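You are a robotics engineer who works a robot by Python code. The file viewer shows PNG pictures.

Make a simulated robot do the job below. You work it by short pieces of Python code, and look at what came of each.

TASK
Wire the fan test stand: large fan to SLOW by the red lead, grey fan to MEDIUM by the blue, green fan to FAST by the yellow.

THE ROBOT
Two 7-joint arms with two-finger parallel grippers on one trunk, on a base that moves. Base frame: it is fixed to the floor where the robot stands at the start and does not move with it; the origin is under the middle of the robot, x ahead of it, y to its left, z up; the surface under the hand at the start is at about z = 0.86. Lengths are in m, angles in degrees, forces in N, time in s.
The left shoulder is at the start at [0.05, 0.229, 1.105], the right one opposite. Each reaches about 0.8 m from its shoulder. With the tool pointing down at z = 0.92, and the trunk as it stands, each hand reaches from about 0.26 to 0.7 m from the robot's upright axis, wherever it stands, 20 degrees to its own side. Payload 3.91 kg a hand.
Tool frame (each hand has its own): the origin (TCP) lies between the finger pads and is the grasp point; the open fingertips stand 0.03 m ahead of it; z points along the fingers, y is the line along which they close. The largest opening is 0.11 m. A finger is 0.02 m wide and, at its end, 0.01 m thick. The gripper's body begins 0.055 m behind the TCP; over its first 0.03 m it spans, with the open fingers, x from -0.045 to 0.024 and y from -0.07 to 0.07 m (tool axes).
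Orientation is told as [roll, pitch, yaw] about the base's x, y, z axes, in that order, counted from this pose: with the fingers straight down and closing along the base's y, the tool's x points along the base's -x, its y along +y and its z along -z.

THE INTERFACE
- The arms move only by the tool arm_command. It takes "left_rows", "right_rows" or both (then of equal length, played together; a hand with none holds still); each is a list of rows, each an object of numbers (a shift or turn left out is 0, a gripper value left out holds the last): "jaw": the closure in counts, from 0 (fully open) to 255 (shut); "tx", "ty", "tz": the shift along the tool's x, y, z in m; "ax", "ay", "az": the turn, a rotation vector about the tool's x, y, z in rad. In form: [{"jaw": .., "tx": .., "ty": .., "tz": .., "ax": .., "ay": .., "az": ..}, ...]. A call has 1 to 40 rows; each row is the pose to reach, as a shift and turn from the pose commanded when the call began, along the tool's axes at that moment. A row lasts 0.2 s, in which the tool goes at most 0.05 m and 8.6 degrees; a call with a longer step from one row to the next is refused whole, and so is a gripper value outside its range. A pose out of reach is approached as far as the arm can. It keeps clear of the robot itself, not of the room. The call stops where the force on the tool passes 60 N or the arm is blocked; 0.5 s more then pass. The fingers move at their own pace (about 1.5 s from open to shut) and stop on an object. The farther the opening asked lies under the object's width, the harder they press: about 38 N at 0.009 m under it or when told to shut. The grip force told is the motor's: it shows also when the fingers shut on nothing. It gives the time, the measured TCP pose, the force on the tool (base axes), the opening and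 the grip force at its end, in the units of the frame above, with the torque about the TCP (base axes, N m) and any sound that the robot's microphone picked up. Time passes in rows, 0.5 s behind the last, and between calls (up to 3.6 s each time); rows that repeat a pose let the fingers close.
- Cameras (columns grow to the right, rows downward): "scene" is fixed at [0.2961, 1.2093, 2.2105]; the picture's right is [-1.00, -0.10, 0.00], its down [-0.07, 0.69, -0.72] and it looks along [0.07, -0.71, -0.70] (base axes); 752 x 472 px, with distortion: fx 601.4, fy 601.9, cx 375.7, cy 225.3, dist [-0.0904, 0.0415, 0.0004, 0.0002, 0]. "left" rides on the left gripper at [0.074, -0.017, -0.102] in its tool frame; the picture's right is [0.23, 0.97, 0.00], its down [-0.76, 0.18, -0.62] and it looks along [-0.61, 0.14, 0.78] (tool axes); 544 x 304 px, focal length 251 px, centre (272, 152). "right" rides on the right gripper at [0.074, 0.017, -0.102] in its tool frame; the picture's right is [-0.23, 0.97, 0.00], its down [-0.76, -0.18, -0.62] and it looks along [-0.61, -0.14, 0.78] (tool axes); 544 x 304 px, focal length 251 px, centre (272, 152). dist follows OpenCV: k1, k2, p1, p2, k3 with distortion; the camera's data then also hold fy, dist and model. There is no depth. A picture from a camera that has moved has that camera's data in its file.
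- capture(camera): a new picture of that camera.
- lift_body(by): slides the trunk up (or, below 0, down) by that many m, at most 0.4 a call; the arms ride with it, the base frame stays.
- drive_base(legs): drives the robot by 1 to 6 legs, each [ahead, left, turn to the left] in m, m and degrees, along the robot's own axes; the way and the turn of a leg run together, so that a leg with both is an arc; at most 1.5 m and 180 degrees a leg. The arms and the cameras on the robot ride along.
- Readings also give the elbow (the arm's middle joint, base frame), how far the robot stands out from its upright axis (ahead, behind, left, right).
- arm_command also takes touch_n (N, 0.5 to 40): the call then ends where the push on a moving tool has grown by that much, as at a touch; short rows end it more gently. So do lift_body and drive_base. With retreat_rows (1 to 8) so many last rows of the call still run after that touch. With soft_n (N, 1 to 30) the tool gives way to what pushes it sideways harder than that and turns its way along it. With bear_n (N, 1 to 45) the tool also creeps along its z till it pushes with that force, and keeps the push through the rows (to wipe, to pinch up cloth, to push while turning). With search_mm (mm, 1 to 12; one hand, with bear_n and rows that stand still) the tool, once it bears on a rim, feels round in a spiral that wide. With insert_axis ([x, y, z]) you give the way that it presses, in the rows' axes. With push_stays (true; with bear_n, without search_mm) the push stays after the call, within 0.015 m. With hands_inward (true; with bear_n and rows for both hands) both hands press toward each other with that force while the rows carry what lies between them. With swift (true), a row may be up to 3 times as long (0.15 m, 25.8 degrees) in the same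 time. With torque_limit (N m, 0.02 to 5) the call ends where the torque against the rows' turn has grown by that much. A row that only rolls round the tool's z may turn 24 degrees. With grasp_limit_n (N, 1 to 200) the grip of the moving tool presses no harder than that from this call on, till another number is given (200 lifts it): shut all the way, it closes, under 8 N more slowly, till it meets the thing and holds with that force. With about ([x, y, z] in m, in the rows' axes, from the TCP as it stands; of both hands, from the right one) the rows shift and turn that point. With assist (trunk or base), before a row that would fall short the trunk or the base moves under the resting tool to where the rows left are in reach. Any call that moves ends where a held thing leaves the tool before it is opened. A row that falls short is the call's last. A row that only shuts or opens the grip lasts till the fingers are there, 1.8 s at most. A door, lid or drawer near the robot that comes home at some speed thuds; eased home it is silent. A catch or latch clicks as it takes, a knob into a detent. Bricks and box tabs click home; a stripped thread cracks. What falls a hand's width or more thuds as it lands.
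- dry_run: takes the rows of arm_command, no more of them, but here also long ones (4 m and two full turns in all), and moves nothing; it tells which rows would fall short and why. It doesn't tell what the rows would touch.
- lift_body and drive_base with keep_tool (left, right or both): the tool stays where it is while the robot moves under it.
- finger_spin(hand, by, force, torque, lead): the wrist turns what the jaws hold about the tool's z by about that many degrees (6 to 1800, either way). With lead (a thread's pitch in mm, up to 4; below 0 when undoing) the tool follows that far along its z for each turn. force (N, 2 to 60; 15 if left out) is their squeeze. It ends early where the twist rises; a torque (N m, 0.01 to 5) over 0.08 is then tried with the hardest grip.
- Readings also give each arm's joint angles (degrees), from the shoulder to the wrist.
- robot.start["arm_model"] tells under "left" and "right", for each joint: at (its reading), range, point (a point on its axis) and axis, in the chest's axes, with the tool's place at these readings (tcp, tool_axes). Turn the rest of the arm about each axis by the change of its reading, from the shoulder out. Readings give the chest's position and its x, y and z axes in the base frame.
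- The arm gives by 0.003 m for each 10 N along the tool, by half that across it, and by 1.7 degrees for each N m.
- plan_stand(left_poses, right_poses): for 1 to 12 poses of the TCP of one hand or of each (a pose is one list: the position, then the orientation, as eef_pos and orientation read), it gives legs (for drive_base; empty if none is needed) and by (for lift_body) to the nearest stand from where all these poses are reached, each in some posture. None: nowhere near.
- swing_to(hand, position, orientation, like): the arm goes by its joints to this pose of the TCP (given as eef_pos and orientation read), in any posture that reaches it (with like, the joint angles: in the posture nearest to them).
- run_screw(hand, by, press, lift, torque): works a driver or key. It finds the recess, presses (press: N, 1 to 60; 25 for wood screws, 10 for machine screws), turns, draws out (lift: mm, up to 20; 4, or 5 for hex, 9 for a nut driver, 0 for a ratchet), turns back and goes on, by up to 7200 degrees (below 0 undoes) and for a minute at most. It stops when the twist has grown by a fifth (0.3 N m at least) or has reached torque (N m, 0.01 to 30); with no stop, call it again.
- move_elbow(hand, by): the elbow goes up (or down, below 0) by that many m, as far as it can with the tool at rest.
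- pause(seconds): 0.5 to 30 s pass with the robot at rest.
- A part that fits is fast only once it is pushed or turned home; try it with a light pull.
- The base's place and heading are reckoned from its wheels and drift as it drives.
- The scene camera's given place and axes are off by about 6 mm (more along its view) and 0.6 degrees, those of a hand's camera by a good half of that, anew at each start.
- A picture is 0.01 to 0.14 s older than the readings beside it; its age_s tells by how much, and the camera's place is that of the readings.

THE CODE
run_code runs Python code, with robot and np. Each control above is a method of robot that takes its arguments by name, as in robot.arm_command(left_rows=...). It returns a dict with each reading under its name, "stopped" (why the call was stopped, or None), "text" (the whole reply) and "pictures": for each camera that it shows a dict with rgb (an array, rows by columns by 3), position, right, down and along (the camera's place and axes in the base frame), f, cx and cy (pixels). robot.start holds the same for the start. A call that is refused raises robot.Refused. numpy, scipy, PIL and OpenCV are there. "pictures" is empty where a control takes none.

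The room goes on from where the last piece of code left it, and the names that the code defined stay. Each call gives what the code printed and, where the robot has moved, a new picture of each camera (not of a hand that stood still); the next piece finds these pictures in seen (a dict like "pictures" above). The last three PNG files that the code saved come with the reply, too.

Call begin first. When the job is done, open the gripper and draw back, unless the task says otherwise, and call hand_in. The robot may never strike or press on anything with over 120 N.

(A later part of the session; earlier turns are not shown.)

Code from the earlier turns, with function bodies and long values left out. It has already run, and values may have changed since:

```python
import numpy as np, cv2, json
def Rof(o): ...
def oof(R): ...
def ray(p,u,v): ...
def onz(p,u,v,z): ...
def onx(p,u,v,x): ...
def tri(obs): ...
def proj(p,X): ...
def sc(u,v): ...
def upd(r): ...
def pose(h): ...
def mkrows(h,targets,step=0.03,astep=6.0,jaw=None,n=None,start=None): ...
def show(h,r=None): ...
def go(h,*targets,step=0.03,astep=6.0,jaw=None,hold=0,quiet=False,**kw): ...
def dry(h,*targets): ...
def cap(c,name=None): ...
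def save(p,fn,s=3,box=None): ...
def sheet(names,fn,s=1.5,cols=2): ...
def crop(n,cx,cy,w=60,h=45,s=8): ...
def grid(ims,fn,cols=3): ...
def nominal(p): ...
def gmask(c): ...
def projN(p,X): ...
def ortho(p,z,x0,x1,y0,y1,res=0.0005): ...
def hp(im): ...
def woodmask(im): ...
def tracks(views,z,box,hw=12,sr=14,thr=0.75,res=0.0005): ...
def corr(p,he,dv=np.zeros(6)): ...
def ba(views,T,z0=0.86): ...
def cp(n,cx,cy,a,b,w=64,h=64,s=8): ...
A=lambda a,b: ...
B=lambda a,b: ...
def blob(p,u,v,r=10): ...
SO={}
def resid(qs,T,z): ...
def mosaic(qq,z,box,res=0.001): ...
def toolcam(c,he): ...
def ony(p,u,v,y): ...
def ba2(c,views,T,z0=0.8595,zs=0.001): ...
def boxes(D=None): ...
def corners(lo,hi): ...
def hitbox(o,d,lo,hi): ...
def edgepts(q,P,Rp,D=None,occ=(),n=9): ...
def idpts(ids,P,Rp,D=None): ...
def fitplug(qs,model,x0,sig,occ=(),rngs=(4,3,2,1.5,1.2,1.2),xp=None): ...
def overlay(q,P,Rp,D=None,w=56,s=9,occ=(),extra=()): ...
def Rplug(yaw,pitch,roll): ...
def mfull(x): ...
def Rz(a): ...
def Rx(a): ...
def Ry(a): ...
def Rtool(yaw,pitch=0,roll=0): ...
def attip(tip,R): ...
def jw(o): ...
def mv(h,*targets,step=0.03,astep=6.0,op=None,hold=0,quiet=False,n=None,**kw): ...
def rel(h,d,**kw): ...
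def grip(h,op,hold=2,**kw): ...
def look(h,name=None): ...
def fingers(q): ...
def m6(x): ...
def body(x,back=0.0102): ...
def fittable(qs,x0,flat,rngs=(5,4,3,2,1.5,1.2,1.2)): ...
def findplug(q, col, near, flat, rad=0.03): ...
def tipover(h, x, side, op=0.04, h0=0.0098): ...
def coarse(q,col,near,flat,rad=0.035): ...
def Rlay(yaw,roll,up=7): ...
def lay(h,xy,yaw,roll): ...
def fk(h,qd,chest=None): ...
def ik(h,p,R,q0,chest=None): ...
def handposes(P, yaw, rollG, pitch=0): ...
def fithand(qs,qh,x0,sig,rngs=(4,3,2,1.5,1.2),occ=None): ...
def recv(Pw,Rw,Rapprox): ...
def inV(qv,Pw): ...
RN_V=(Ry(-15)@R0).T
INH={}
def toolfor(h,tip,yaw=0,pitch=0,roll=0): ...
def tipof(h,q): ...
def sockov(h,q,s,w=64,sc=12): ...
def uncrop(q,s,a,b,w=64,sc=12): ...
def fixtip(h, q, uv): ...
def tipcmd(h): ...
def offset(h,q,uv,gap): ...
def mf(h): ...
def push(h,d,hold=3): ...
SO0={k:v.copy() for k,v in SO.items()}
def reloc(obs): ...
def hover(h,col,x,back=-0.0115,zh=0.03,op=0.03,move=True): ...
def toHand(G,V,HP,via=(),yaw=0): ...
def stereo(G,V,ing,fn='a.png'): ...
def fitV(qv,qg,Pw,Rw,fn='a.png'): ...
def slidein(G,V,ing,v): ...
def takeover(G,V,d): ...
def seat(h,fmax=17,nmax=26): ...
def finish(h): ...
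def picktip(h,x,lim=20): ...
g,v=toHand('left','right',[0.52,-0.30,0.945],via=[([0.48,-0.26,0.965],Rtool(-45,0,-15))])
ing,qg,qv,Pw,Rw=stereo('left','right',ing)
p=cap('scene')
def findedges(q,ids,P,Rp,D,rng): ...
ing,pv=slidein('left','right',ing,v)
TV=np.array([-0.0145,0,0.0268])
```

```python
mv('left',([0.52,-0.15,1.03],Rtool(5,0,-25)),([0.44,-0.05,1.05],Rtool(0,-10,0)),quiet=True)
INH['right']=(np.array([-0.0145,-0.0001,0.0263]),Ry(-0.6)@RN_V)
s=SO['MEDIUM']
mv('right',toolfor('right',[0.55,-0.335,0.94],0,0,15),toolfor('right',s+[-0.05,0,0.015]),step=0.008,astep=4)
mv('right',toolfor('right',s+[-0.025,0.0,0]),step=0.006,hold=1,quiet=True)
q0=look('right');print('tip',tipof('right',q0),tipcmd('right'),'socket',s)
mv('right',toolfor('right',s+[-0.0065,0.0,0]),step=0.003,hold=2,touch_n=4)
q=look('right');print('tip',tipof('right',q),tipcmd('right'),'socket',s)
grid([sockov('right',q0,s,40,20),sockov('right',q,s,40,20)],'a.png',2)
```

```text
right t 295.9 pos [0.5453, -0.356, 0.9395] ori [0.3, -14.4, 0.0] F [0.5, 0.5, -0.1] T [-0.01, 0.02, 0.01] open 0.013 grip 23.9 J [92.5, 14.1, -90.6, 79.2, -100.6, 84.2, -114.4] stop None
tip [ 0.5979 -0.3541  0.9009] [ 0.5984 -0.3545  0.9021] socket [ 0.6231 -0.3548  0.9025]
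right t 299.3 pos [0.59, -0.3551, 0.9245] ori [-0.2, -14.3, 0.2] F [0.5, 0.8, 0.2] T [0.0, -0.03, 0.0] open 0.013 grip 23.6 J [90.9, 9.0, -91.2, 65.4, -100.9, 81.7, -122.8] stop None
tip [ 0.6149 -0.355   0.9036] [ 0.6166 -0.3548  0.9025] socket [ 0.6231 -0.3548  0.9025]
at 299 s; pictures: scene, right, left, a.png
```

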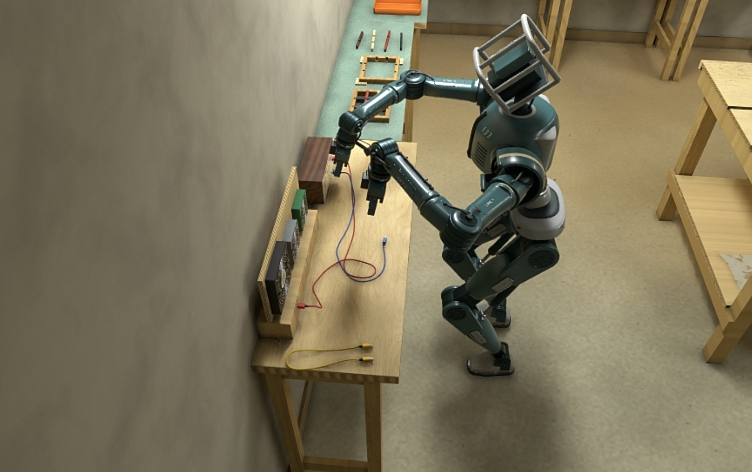

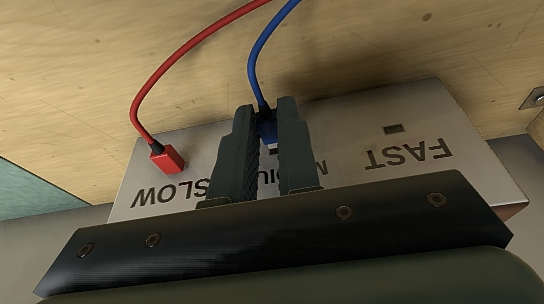

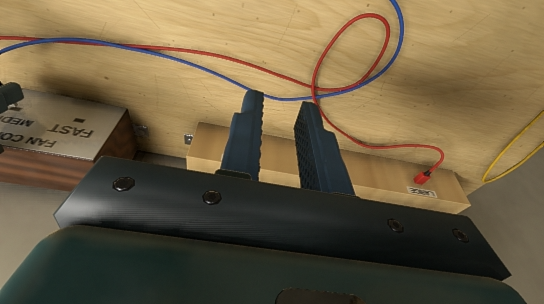

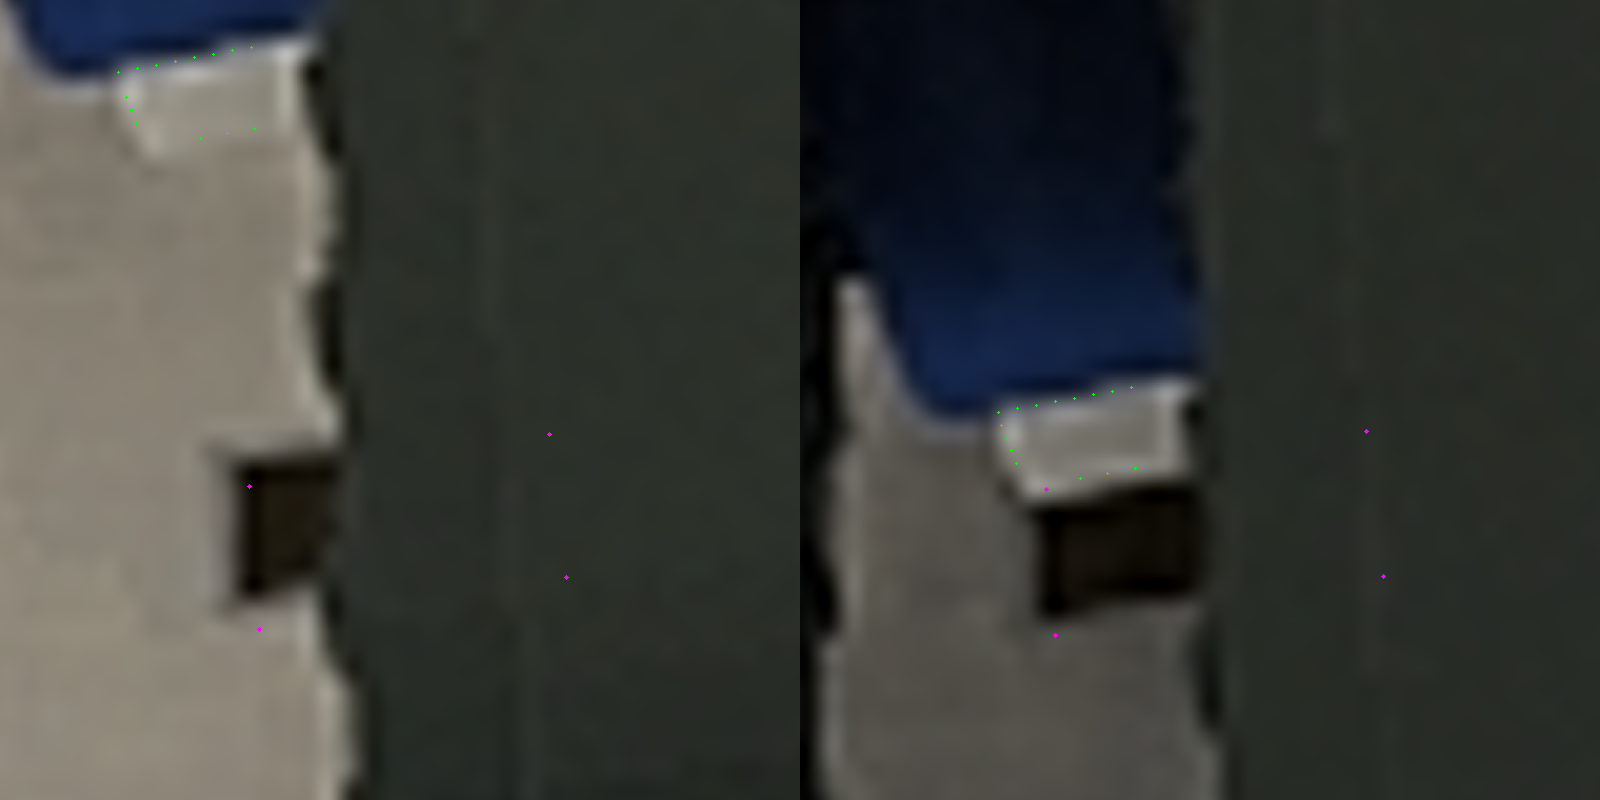

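```python
def enter(h,q,s,tipc,sockc,gap):
    fixtip(h,q,uncrop(q,s,*tipc,40,20))
    d=offset(h,q,uncrop(q,s,*sockc,40,20),gap)
    rel(h,[max(0,gap-0.003),d[1],d[2]],step=0.001,hold=1,quiet=True)
    c=projN(q,tipof(h,q))[0].round()
    ims=[crop(look(h),*c,24,24,20)]
    for i in range(10):
        F=push(h,[0.0008,0,0])
        if i in (2,4): ims.append(crop(look(h),*c,24,24,20))
        if np.linalg.norm(F)>4.5: break
    ims.append(crop(look(h),*c,24,24,20));grid(ims,'a.png',4)
enter('right',q,s,(226,505),(238,625),0.005)
```

```text
tip shift [-0.4263 -0.0783 -0.321 ] [-0.0149 -0.0002  0.026 ]
socket - tip (mm) [5.     0.2922 0.2564]
cmd [ 619.8 -354.6  903.2] meas [0.5924, -0.3544, 0.9245] F [-0.24  0.28 -0.05]  
cmd [ 620.6 -354.6  903.2] meas [0.5914, -0.3534, 0.9257] F [-0.15  0.15  0.31]  
cmd [ 621.4 -354.6  903.2] meas [0.5938, -0.3538, 0.9244] F [ 0.28  0.03 -0.26]  
cmd [ 622.2 -354.6  903.2] meas [0.5953, -0.3549, 0.9246] F [-1.02  0.36  0.4 ]  
cmd [ 623.  -354.6  903.2] meas [0.5956, -0.3547, 0.9246] F [-1.53 -0.04 -0.13]  
cmd [ 623.8 -354.6  903.2] meas [0.596, -0.3546, 0.9247] F [-2.35 -0.21  0.01]  
cmd [ 624.6 -354.6  903.2] meas [0.5964, -0.3539, 0.924] F [-2.96 -0.23  0.02]  
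cmd [ 625.4 -354.6  903.2] meas [0.5967, -0.3538, 0.924] F [-5.92 -0.9   0.05]
at 308 s; pictures: scene, right, a.png
```

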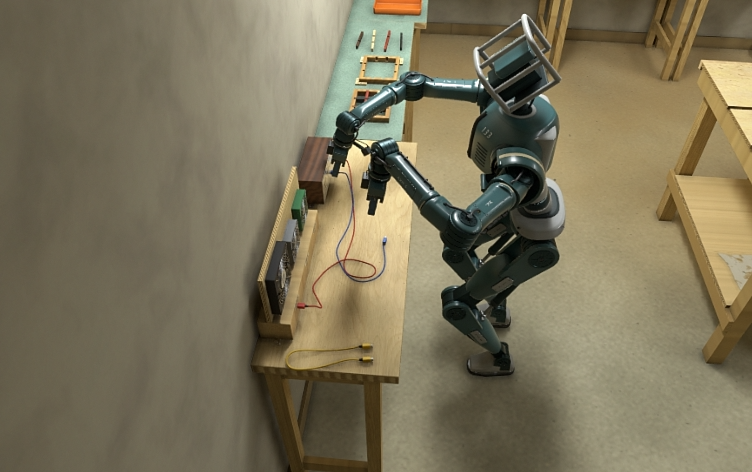

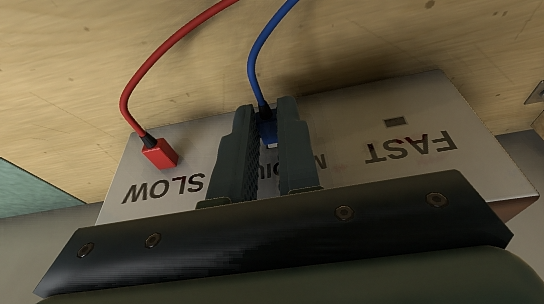

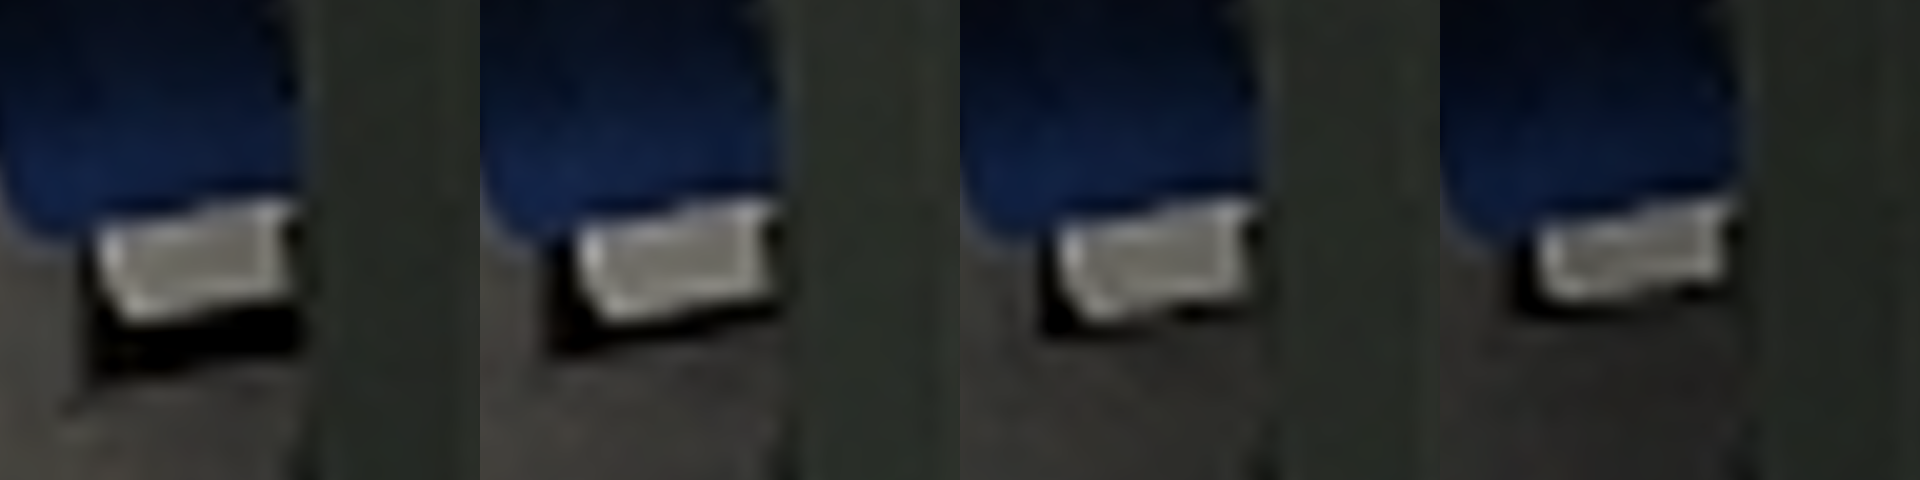

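```python
snap=seat('right');print(snap)
if snap:
    finish('right')
    mv('right',([0.55,-0.33,0.99],Rtool(-25,-5)),op=0.11,hold=1)
q=look('right');c=projN(q,SO['MEDIUM']-[0.01,0.02,0])[0];grid([crop(q,c[0],c[1],120,90,8)],'a.png',1)
```

```text
cmd [ 626.2 -354.6  903.2] meas [0.5964, -0.3534, 0.9236] F [-8.38 -1.63 -0.12]  
cmd [ 627.  -354.9  903.2] meas [0.5965, -0.3535, 0.9236] F [-8.89 -1.64 -0.26]  
cmd [ 627.8 -355.2  903.2] meas [0.5967, -0.3535, 0.9237] F [-10.5   -2.37  -0.12]  
cmd [ 628.6 -355.6  903.2] meas [0.5985, -0.3561, 0.924] F [-9.83 -1.28 -0.19]  
cmd [ 629.4 -355.8  903.2] meas [0.5987, -0.3561, 0.9241] F [-9.7  -0.58 -0.09]  
cmd [ 630.2 -355.8  903.2] meas [0.5988, -0.3561, 0.924] F [-10.57  -0.77   0.01]  
cmd [ 631.  -355.8  903.2] meas [0.6011, -0.3553, 0.9249] F [-8.64  0.    0.03]  ['heard: snap']
cmd [ 631.8 -355.8  903.2] meas [0.6011, -0.3553, 0.9249] F [-8.28 -0.52 -0.24]  
cmd [ 632.6 -355.8  903.2] meas [0.6026, -0.3544, 0.9241] F [-7.94 -0.61  0.25]  
cmd [ 633.4 -355.8  903.2] meas [0.6027, -0.3544, 0.9241] F [-8.55  0.37  0.06]  
cmd [ 634.2 -355.8  903.2] meas [0.6028, -0.3543, 0.9242] F [-10.5   -1.26  -0.05]  
cmd [ 635.  -356.1  903.2] meas [0.6028, -0.3544, 0.9243] F [-12.88  -0.39  -0.05]  
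cmd [ 635.8 -356.1  903.2] meas [0.6029, -0.3544, 0.9243] F [-15.12  -0.62   0.11]  
cmd [ 636.6 -356.1  903.2] meas [0.603, -0.3543, 0.9244] F [-17.97  -1.82   0.02]  
True
cmd [ 631.6 -356.1  903.2] meas [0.6027, -0.3544, 0.9241] F [-6.86  0.16 -0.31]  
cmd [ 630.9 -356.1  903.2] meas [0.6027, -0.3545, 0.9241] F [-6.16  0.47 -0.25]  
cmd [ 630.2 -356.1  903.2] meas [0.6026, -0.3545, 0.924] F [-3.51  0.99 -0.13]  
cmd [ 629.5 -356.1  903.2] meas [0.6025, -0.3545, 0.9239] F [-0.93  1.93  0.02]  
cmd [ 628.8 -356.1  903.2] meas [0.6025, -0.3545, 0.9239] F [1.38 2.02 0.06]  
cmd [ 628.1 -356.1  903.2] meas [0.6025, -0.3545, 0.9239] F [ 1.91  1.98 -0.29]  
cmd [ 632.1 -356.1  903.2] meas [0.6027, -0.3545, 0.9241] F [-7.77  0.46  0.22]  
cmd [ 629.6 -356.1  903.2] meas [0.6025, -0.3544, 0.9239] F [-0.71  0.27  0.16]  
right t 330.8 pos [0.6017, -0.3556, 0.9243] ori [0.0, -14.4, 0.1] F [0.1, 0.6, -0.6] T [-0.02, 0.02, -0.01] open 0.03 grip 0.0 J [90.8, 7.3, -91.0, 60.5, -100.5, 81.0, -126.0] stop None
right t 334.1 pos [0.5485, -0.3297, 0.9906] ori [0.1, -4.8, -25.1] F [-0.5, -0.3, 0.7] T [-0.02, -0.01, -0.02] open 0.1094 grip 0.1 J [96.6, 3.7, -86.5, 60.9, -91.0, 95.9, -97.8] stop None
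at 334 s; pictures: scene, right, a.png
```

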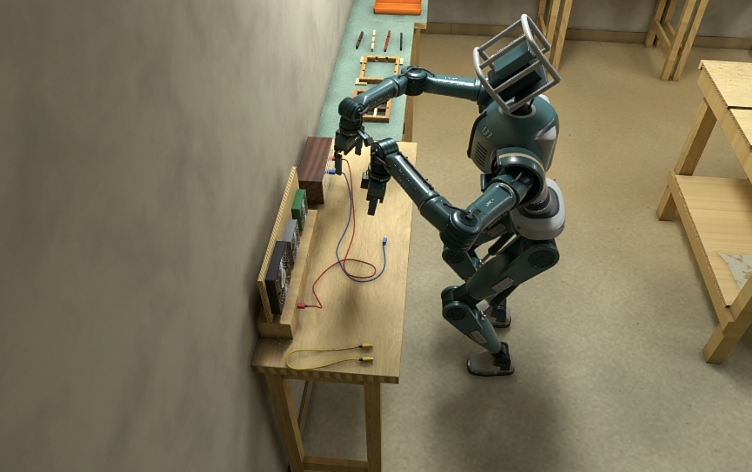

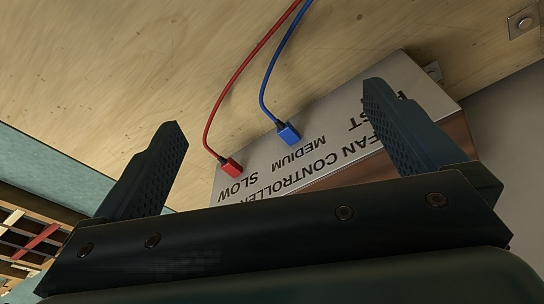

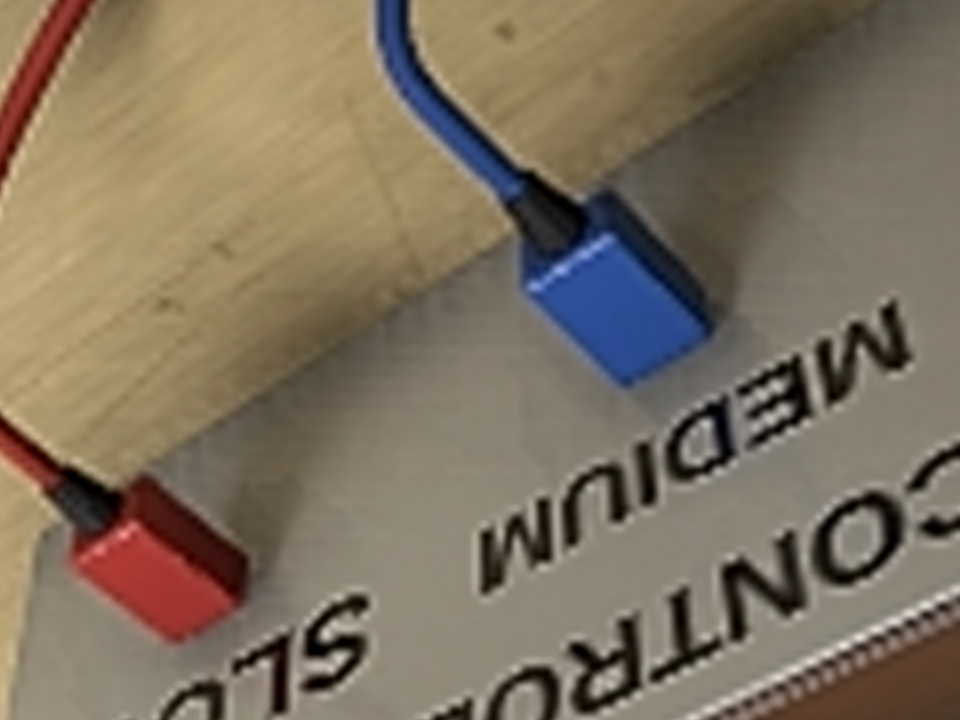

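```python
mv('right',([0.42,-0.58,1.07],Rtool(-20,-10)),op=0.03,quiet=True)
mv('left',([0.42,-0.12,1.07],Rtool(0,-10)),op=0.11,quiet=True)
r=upd(robot.drive_base(legs=[[0,0.33,0]]));print(r['robot x, y, heading'],r['stopped'])
CMD={h:pose(h) for h in ('left','right')}
qs_=[]
for ps in [([0.47,0.03,1.04],Rtool(-12,-20)),([0.53,0.02,0.975],Rtool(-12,-25)),([0.50,0.0,1.0],Rtool(-12,-10))]:
    mv('left',ps,op=0.11,hold=2);qs_.append(look('left'))
ims=[]
for q in qs_:
    im=cv2.resize(q['rgb'],None,fx=2,fy=2,interpolation=cv2.INTER_CUBIC)
    for k in ('FAST','GREEN','GREY'): cv2.circle(im,tuple((projN(q,SO0[k])[0]*2+0.5).round().astype(int).tolist()),2,(255,0,255),-1)
    ims.append(im[:450])
grid(ims,'a.png',1)
```

```text
[0.0022, -0.0034, -0.2] None
left t 343.5 pos [0.4699, 0.0321, 1.0403] ori [0.2, -20.0, -12.2] F [-0.2, -1.3, -0.4] T [0.03, -0.02, -0.02] open 0.1098 grip 0.1 J [109.1, 24.5, -92.1, 102.4, 89.8, -84.1, 66.6] stop None
left t 344.7 pos [0.5303, 0.0181, 0.9759] ori [0.1, -24.9, -12.0] F [0.5, -0.3, 0.2] T [0.05, -0.01, 0.0] open 0.1098 grip 0.1 J [100.9, 21.0, -96.8, 94.1, 77.7, -74.7, 64.1] stop None
left t 345.8 pos [0.4994, -0.0013, 1.0007] ori [0.1, -9.8, -12.0] F [-1.1, -0.4, 0.2] T [-0.01, 0.01, -0.01] open 0.1098 grip 0.0 J [103.4, 14.6, -93.4, 84.5, 94.6, -86.1, 58.2] stop None
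at 346 s; pictures: scene, right, left, a.png
```

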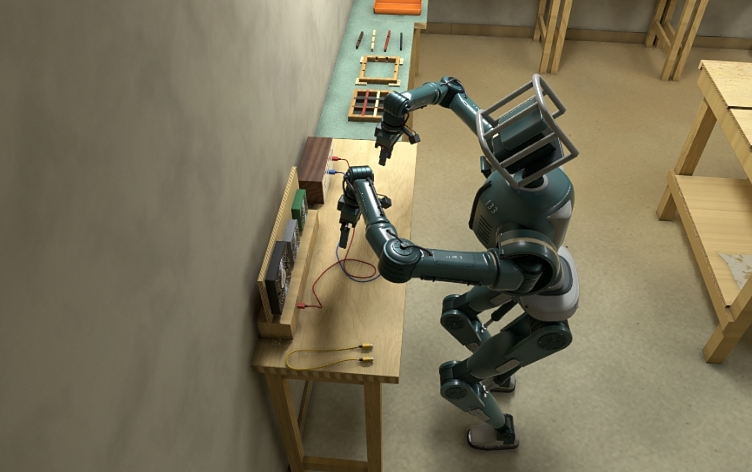

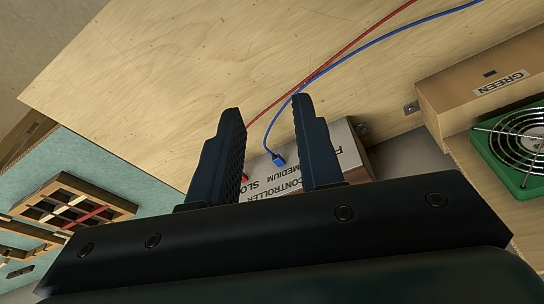

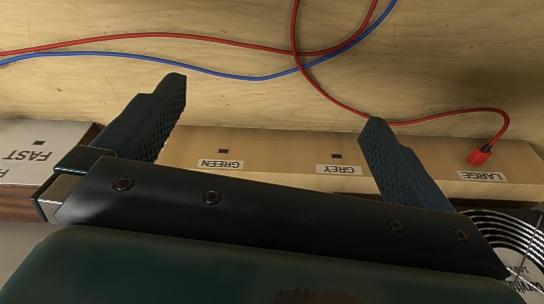

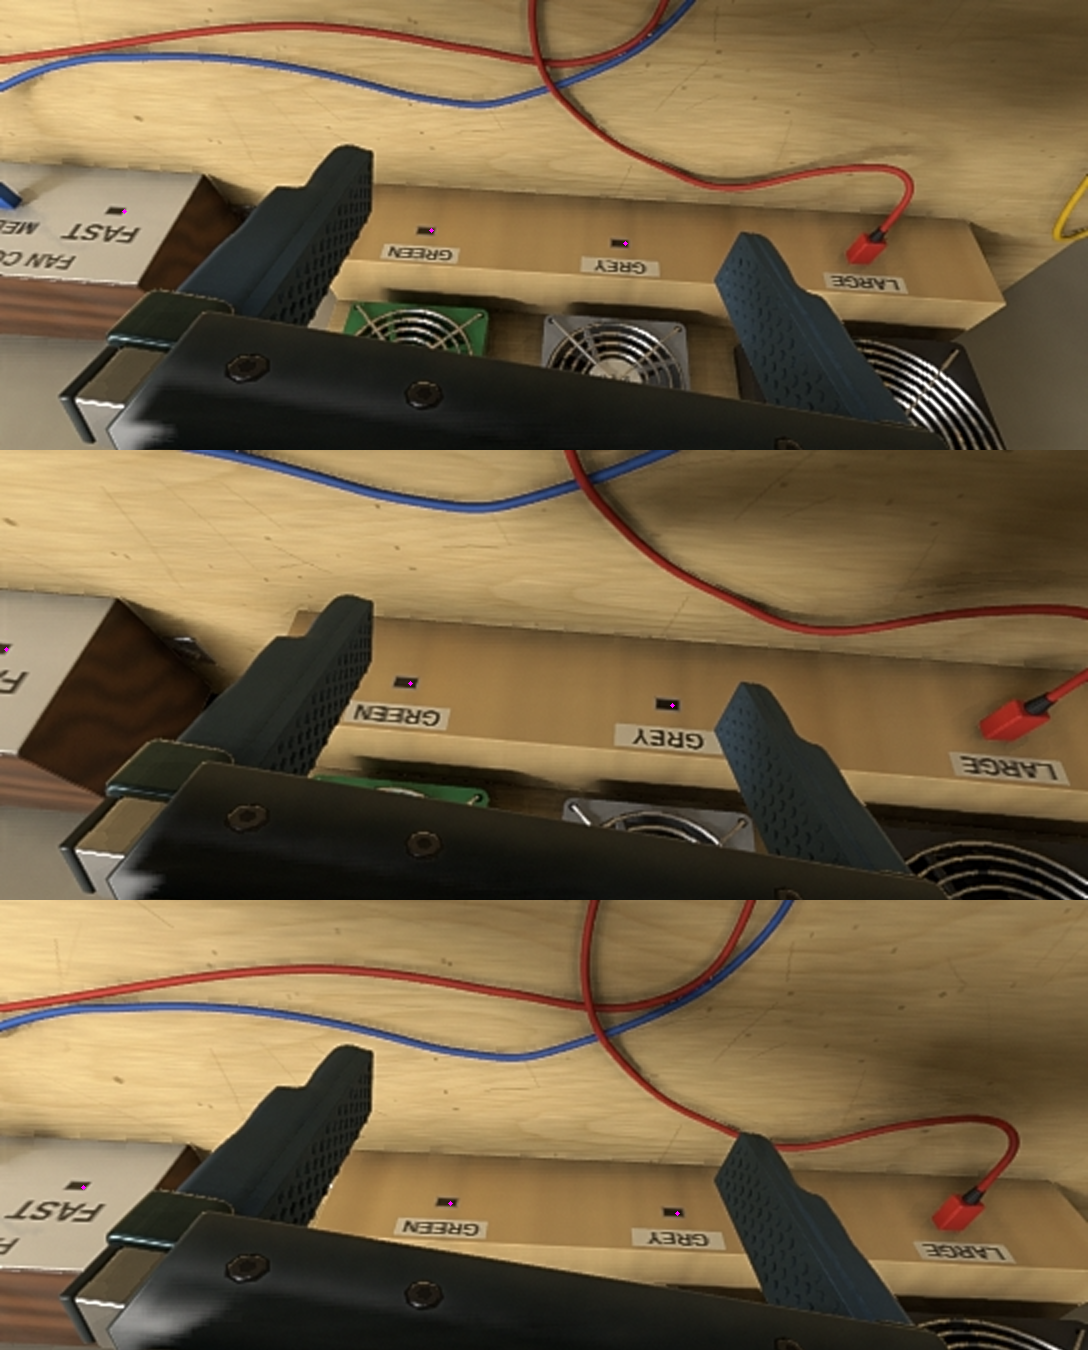

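```python
SO0['GREEN']=np.array([0.6245,-0.0613,0.9021])
obs=[(q,k,blob(q,*(projN(q,SO0[k]+[0,-0.003,0])[0]),r=9)[0]) for i,q in enumerate(qs_) for k in ('FAST','GREEN','GREY') if not (k=='FAST' and i==1)]
sh=reloc(obs);print(SO)
mv('left',([0.44,0.24,1.06],Rtool(0,-10)),op=0.032,quiet=True)
mv('right',([0.41,-0.085,0.99],Rtool(-95)),op=0.06,hold=1)
q=look('right');x=coarse(q,'blue',[0.405,-0.085],False,rad=0.03);x,ov=fittable([q],x,False,rngs=(3,2,1.5,1.2));grid(ov,'a.png',1)
```

```text
shift [-0.0009 -0.0024  0.0003 -0.2871] res [ 2.3 -0.9  0.7 -0.6  1.6 -0.3 -1.2 -0.1 -0.3  0.5 -0.4 -0.4 -1.5  0.1
 -0.2  0.6  0.6 -0.3]
{'FAST': array([ 0.6222, -0.2768,  0.9028]), 'MEDIUM': array([ 0.622 , -0.3515,  0.9026]), 'SLOW': array([ 0.6216, -0.4263,  0.9025]), 'GREEN': array([ 0.6237, -0.0637,  0.9024]), 'GREY': array([0.6243, 0.0672, 0.9024]), 'LARGE': array([0.6257, 0.2224, 0.9021])}
right t 351.5 pos [0.4102, -0.0859, 0.9866] ori [-0.1, 0.1, -95.2] F [0.4, -1.5, -1.4] T [-0.01, -0.02, -0.02] open 0.06 grip 0.1 J [99.7, 30.0, -88.7, 106.6, -80.1, 93.3, -8.1] stop None
coarse [  2.8393   0.41    -0.086  -96.    ]
plug [  0.4095  -0.0855   0.8666 -98.3696  -0.0903  89.9158] rms 0.42
at 352 s; pictures: scene, right, left, a.png
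```

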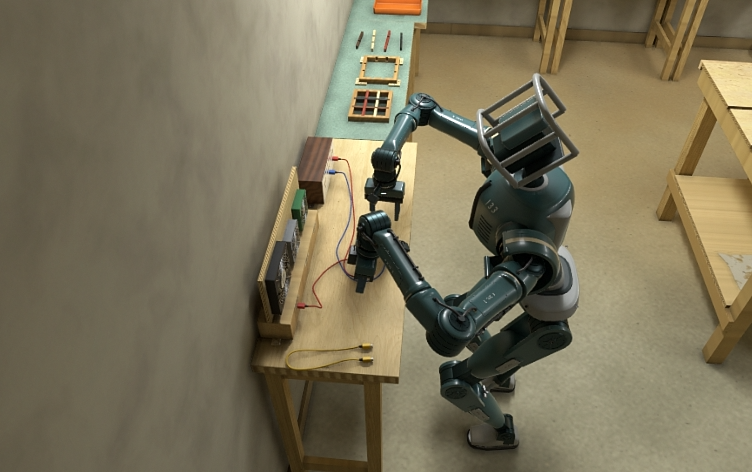

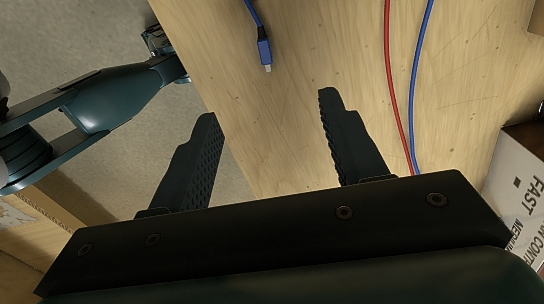

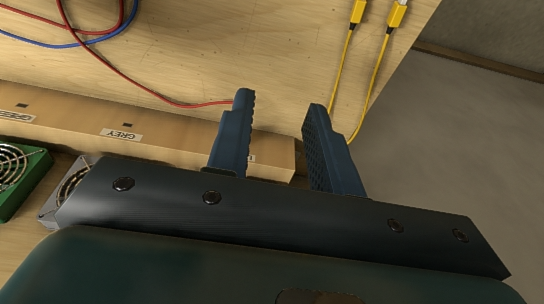

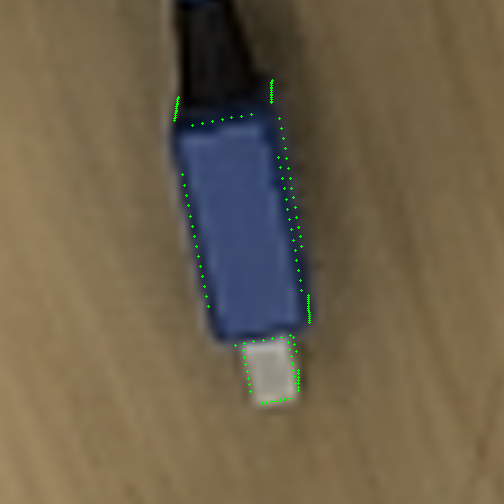

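```python
x=hover('right','blue',x)
ing=picktip('right',x)
```

```text
right t 353.0 pos [0.4067, -0.0992, 0.919] ori [0.1, 0.2, -98.5] F [-0.5, 0.4, 0.5] T [0.03, -0.04, -0.03] open 0.0302 grip 0.0 J [92.9, 32.7, -93.5, 109.9, -88.3, 87.3, -4.8] stop None
cmd-picture [0.3563 2.1524 1.182 ]
coarse [  2.0668   0.4085  -0.085  -92.    ]
plug [  0.4088  -0.0845   0.8666 -97.2615  -0.0797  89.905 ] rms 0.35
right t 355.4 pos [0.4067, -0.0972, 0.8918] ori [0.0, 0.1, -97.4] F [-0.9, -0.4, -0.3] T [0.02, 0.02, -0.02] open 0.0161 grip 0.1 J [90.8, 32.2, -96.3, 109.4, -91.3, 84.2, -5.6] stop None
in hand [ 0.0116 -0.0004  0.0259] turn [-0.041  -0.0324 -0.6556] rms 0.41 sd [0.0003 0.0001 0.0004 0.2919 0.2983 0.5188]
right t 358.0 pos [0.4068, -0.0977, 0.8921] ori [0.0, 0.1, -97.4] F [-0.6, 0.6, 0.0] T [-0.02, 0.01, 0.02] open 0.0042 grip 19.8 J [90.8, 32.3, -96.2, 109.4, -91.3, 84.2, -5.6] stop None
right t 359.5 pos [0.4079, -0.0965, 0.9259] ori [0.0, 0.1, -97.4] F [-0.2, -0.4, 0.4] T [0.01, -0.01, 0.0] open 0.0042 grip 19.5 J [93.9, 32.4, -93.5, 109.6, -87.3, 87.5, -5.7] stop None
in hand [ 0.0122 -0.0004  0.0257] turn [-0.2045  0.2703 -0.6513] rms 0.53 sd [0.0003 0.0001 0.0004 0.4381 0.9313 0.3836]
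at 359 s; pictures: scene, right, c.png, a.png
```

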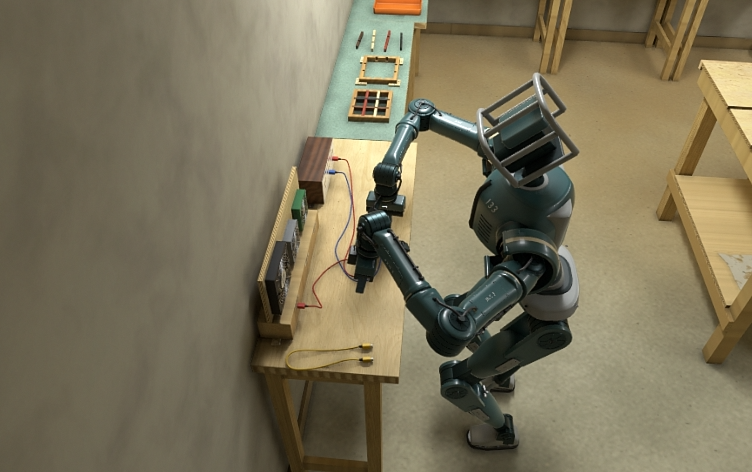

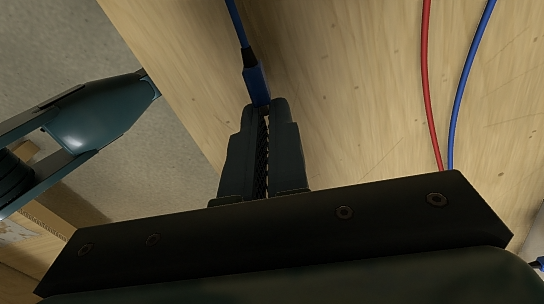

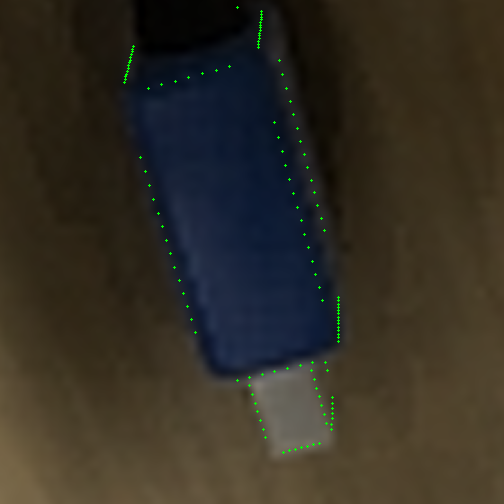

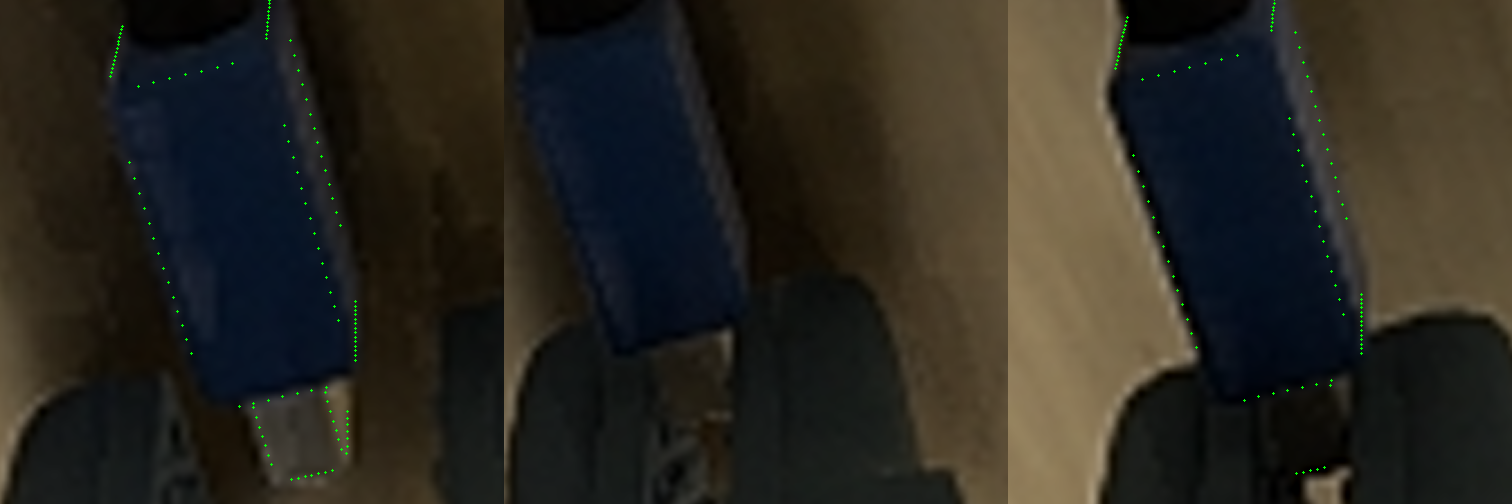

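```python
g,v=toHand('right','left',[0.515,-0.02,0.955],via=[([0.45,-0.08,0.975],Rtool(-50,0,10)),([0.50,-0.055,0.985],Rtool(-15,0,30))])
ing,qg,qv,Pw,Rw=stereo('right','left',ing);print(Pw,Rw[:,0])
```

```text
right t 365.8 pos [0.5247, -0.042, 0.9757] ori [45.4, -0.1, -0.1] F [-0.6, 0.1, 0.1] T [-0.03, -0.02, 0.0] open 0.0042 grip 20.0 J [77.5, 32.5, -71.4, 84.2, -71.2, 66.5, -134.9] stop None
left t 369.4 pos [0.4852, 0.0253, 1.0022] ori [-45.7, -10.7, 10.7] F [-0.1, -0.5, 0.7] T [0.0, -0.02, -0.05] open 0.032 grip 0.1 J [91.6, 42.9, -87.6, 107.9, 96.0, -46.4, 69.9] stop None
in hand [0.0137 0.0002 0.0226] turn [ 0.6631 -1.7879  0.9989] rms 0.59 sd [0.0001 0.0001 0.0001 0.4195 0.4869 0.3023]
[ 0.5122 -0.0253  0.9593] [ 0.9996 -0.0255  0.0149]
at 369 s; pictures: scene, right, left, a.png
```

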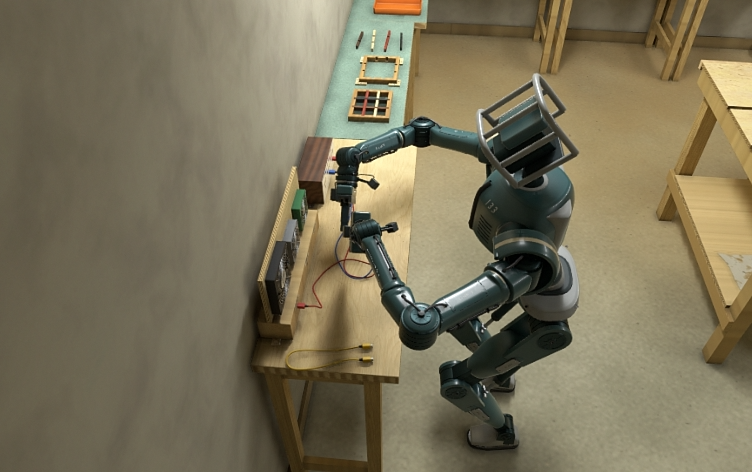

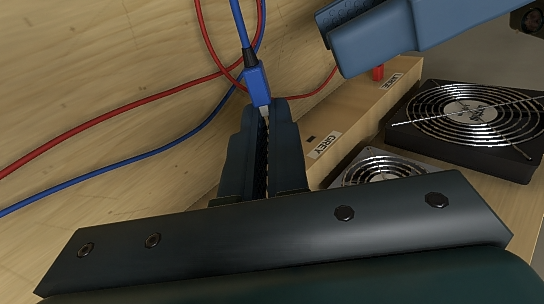

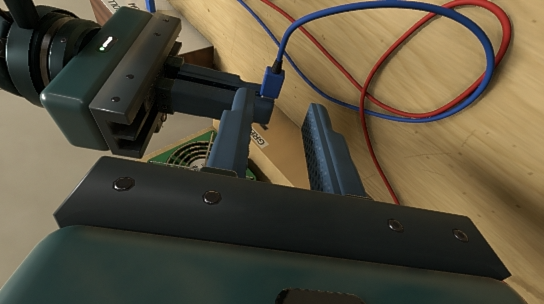

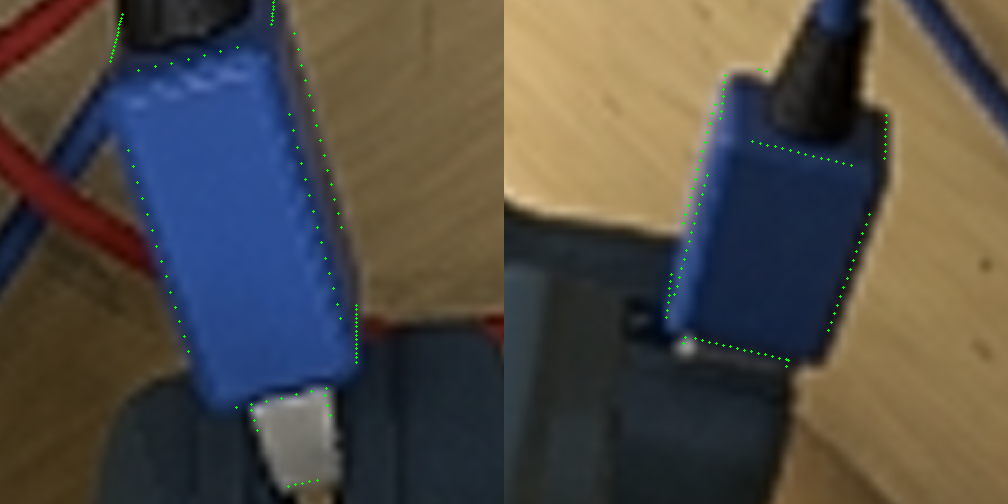

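```python
ing,pv=slidein('right','left',ing,v)
```

```text
in hand [0.0137 0.0001 0.0225] turn [ 0.3317 -0.0663  0.2329] rms 0.57 sd [0.0001 0.0001 0.0001 0.4215 0.4874 0.3028]
in hand [0.0138 0.0001 0.0227] turn [0.1782 0.1092 0.0766] rms 0.57 sd [0.0001 0.0001 0.0001 0.4475 0.4941 0.3445]
left t 373.1 pos [0.4915, -0.008, 0.974] ori [-47.2, -11.1, 9.3] F [-0.1, 0.2, -0.2] T [0.01, 0.03, -0.01] open 0.032 grip 0.0 J [89.5, 37.0, -90.4, 104.0, 93.2, -41.4, 70.0] stop None
in hand [-0.0144  0.0007  0.0262] turn [-0.2056  0.0332 -0.46  ] rms 0.44 sd [0.0004 0.0002 0.0007 0.4616 0.4845 0.386 ]
at 373 s; pictures: scene, left, b.png, a.png
```

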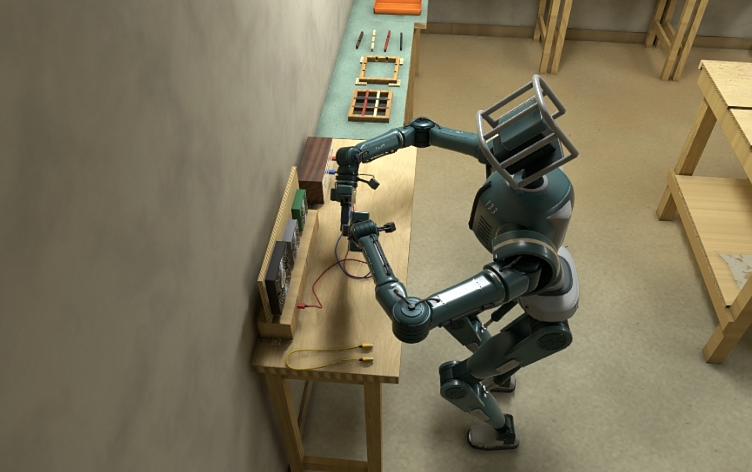

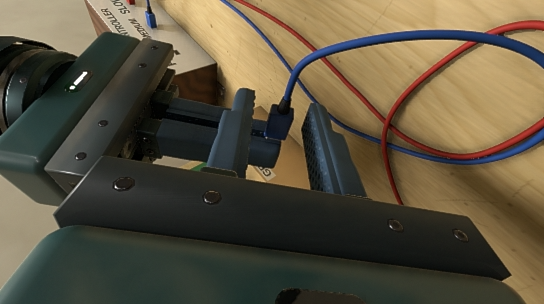

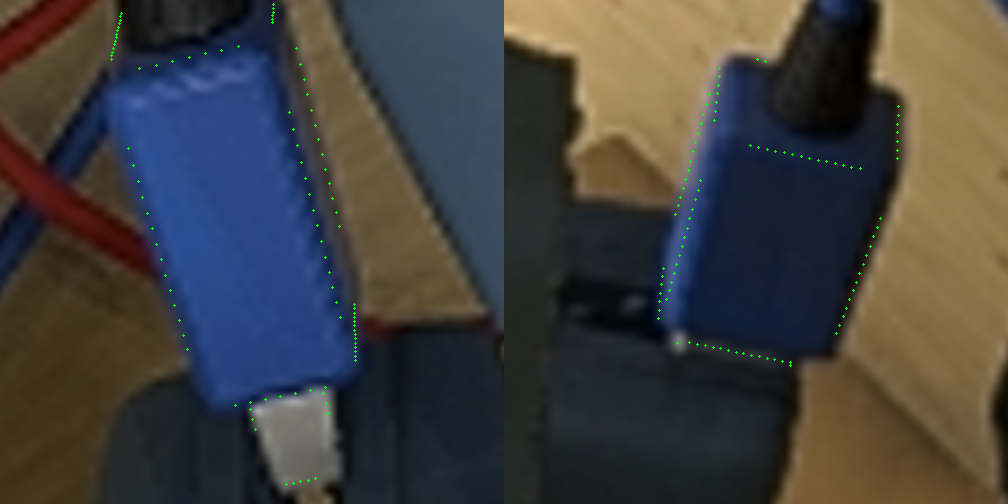

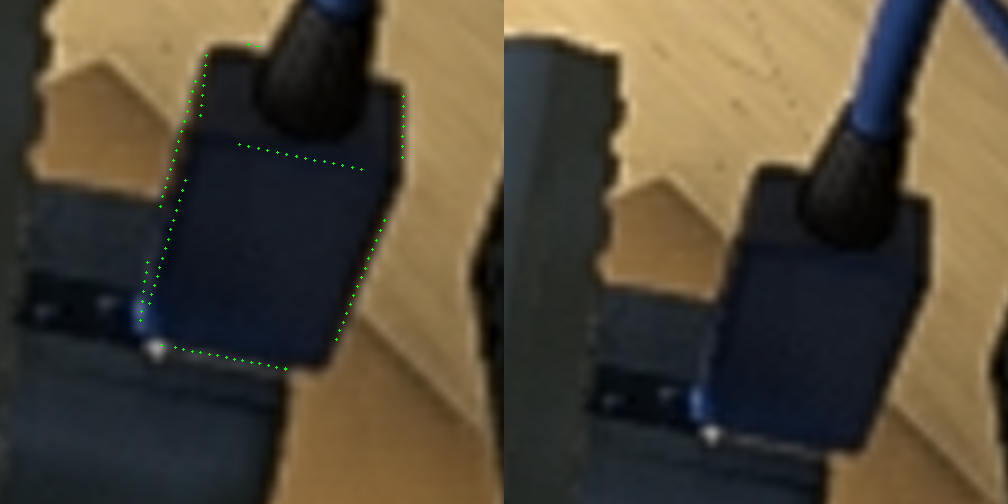

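```python
res=takeover('right','left',pv[0]-TV+[0.0004,0,0])
def approach(h,s,via):
    mv(h,*[toolfor(h,*a) for a in via],toolfor(h,s+[-0.05,0,0.015]),step=0.008,astep=4)
    mv(h,toolfor(h,s+[-0.025,0.0,0]),step=0.006,hold=1,quiet=True)
    q0=look(h);print('tip',tipof(h,q0),tipcmd(h),'socket',s)
    mv(h,toolfor(h,s+[-0.0065,0.0,0]),step=0.003,hold=2,touch_n=4)
    q=look(h);print('tip',tipof(h,q),tipcmd(h),'socket',s)
    grid([sockov(h,q0,s,40,20),sockov(h,q,s,40,20)],'b.png',2);return q
if res:
    inv=res[0]
    mv('right',([0.52,-0.2,1.03],Rtool(-10,0,25)),([0.44,-0.28,1.05],Rtool(-20,-10,0)),quiet=True)
    INH['left']=(np.array([inv[0][0],0.0003,inv[0][2]]),RN_V)
    s=SO['GREY'];q=approach('left',s,[([0.545,0.04,0.945],0,0,-15)])
```

```text
left t 375.5 pos [0.4918, -0.0082, 0.9732] ori [-47.2, -11.1, 9.4] F [-0.4, 0.2, 0.2] T [0.0, 0.01, -0.01] open 0.0129 grip 25.3 J [89.5, 37.3, -90.4, 104.3, 93.2, -41.4, 70.0] stop None
right [0.2, 0.9, 0.4]
left t 379.8 pos [0.4918, -0.0082, 0.9733] ori [-47.2, -11.1, 9.4] F [-0.1, -0.2, -0.1] T [0.02, -0.01, 0.0] open 0.0129 grip 24.9 J [89.5, 37.3, -90.4, 104.3, 93.2, -41.4, 70.0] stop None
in hand [-0.0157  0.0004  0.028 ] turn [ 0.3759 -1.0347 -0.2504] rms 0.51 sd [0.0001 0.0002 0.0001 0.4724 0.7408 0.4718]
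left t 385.6 pos [0.5457, 0.0673, 0.9394] ori [0.0, -15.0, 0.1] F [-0.5, 0.4, 0.1] T [0.02, -0.01, -0.02] open 0.0129 grip 25.0 J [101.4, 22.1, -103.6, 86.2, 87.6, -75.0, 65.0] stop None
tip [0.5985 0.067  0.9031] [0.5991 0.0675 0.9023] socket [0.6243 0.0672 0.9024]
left t 389.0 pos [0.5874, 0.0669, 0.9258] ori [0.0, -15.0, 0.1] F [1.0, -1.0, 0.8] T [0.02, 0.0, -0.01] open 0.0129 grip 25.2 J [97.8, 17.7, -102.9, 73.4, 87.6, -73.7, 57.0] stop None
tip [0.6158 0.068  0.9041] [0.6178 0.0672 0.9024] socket [0.6243 0.0672 0.9024]
at 389 s; pictures: scene, right, left, a.png, b.png
```

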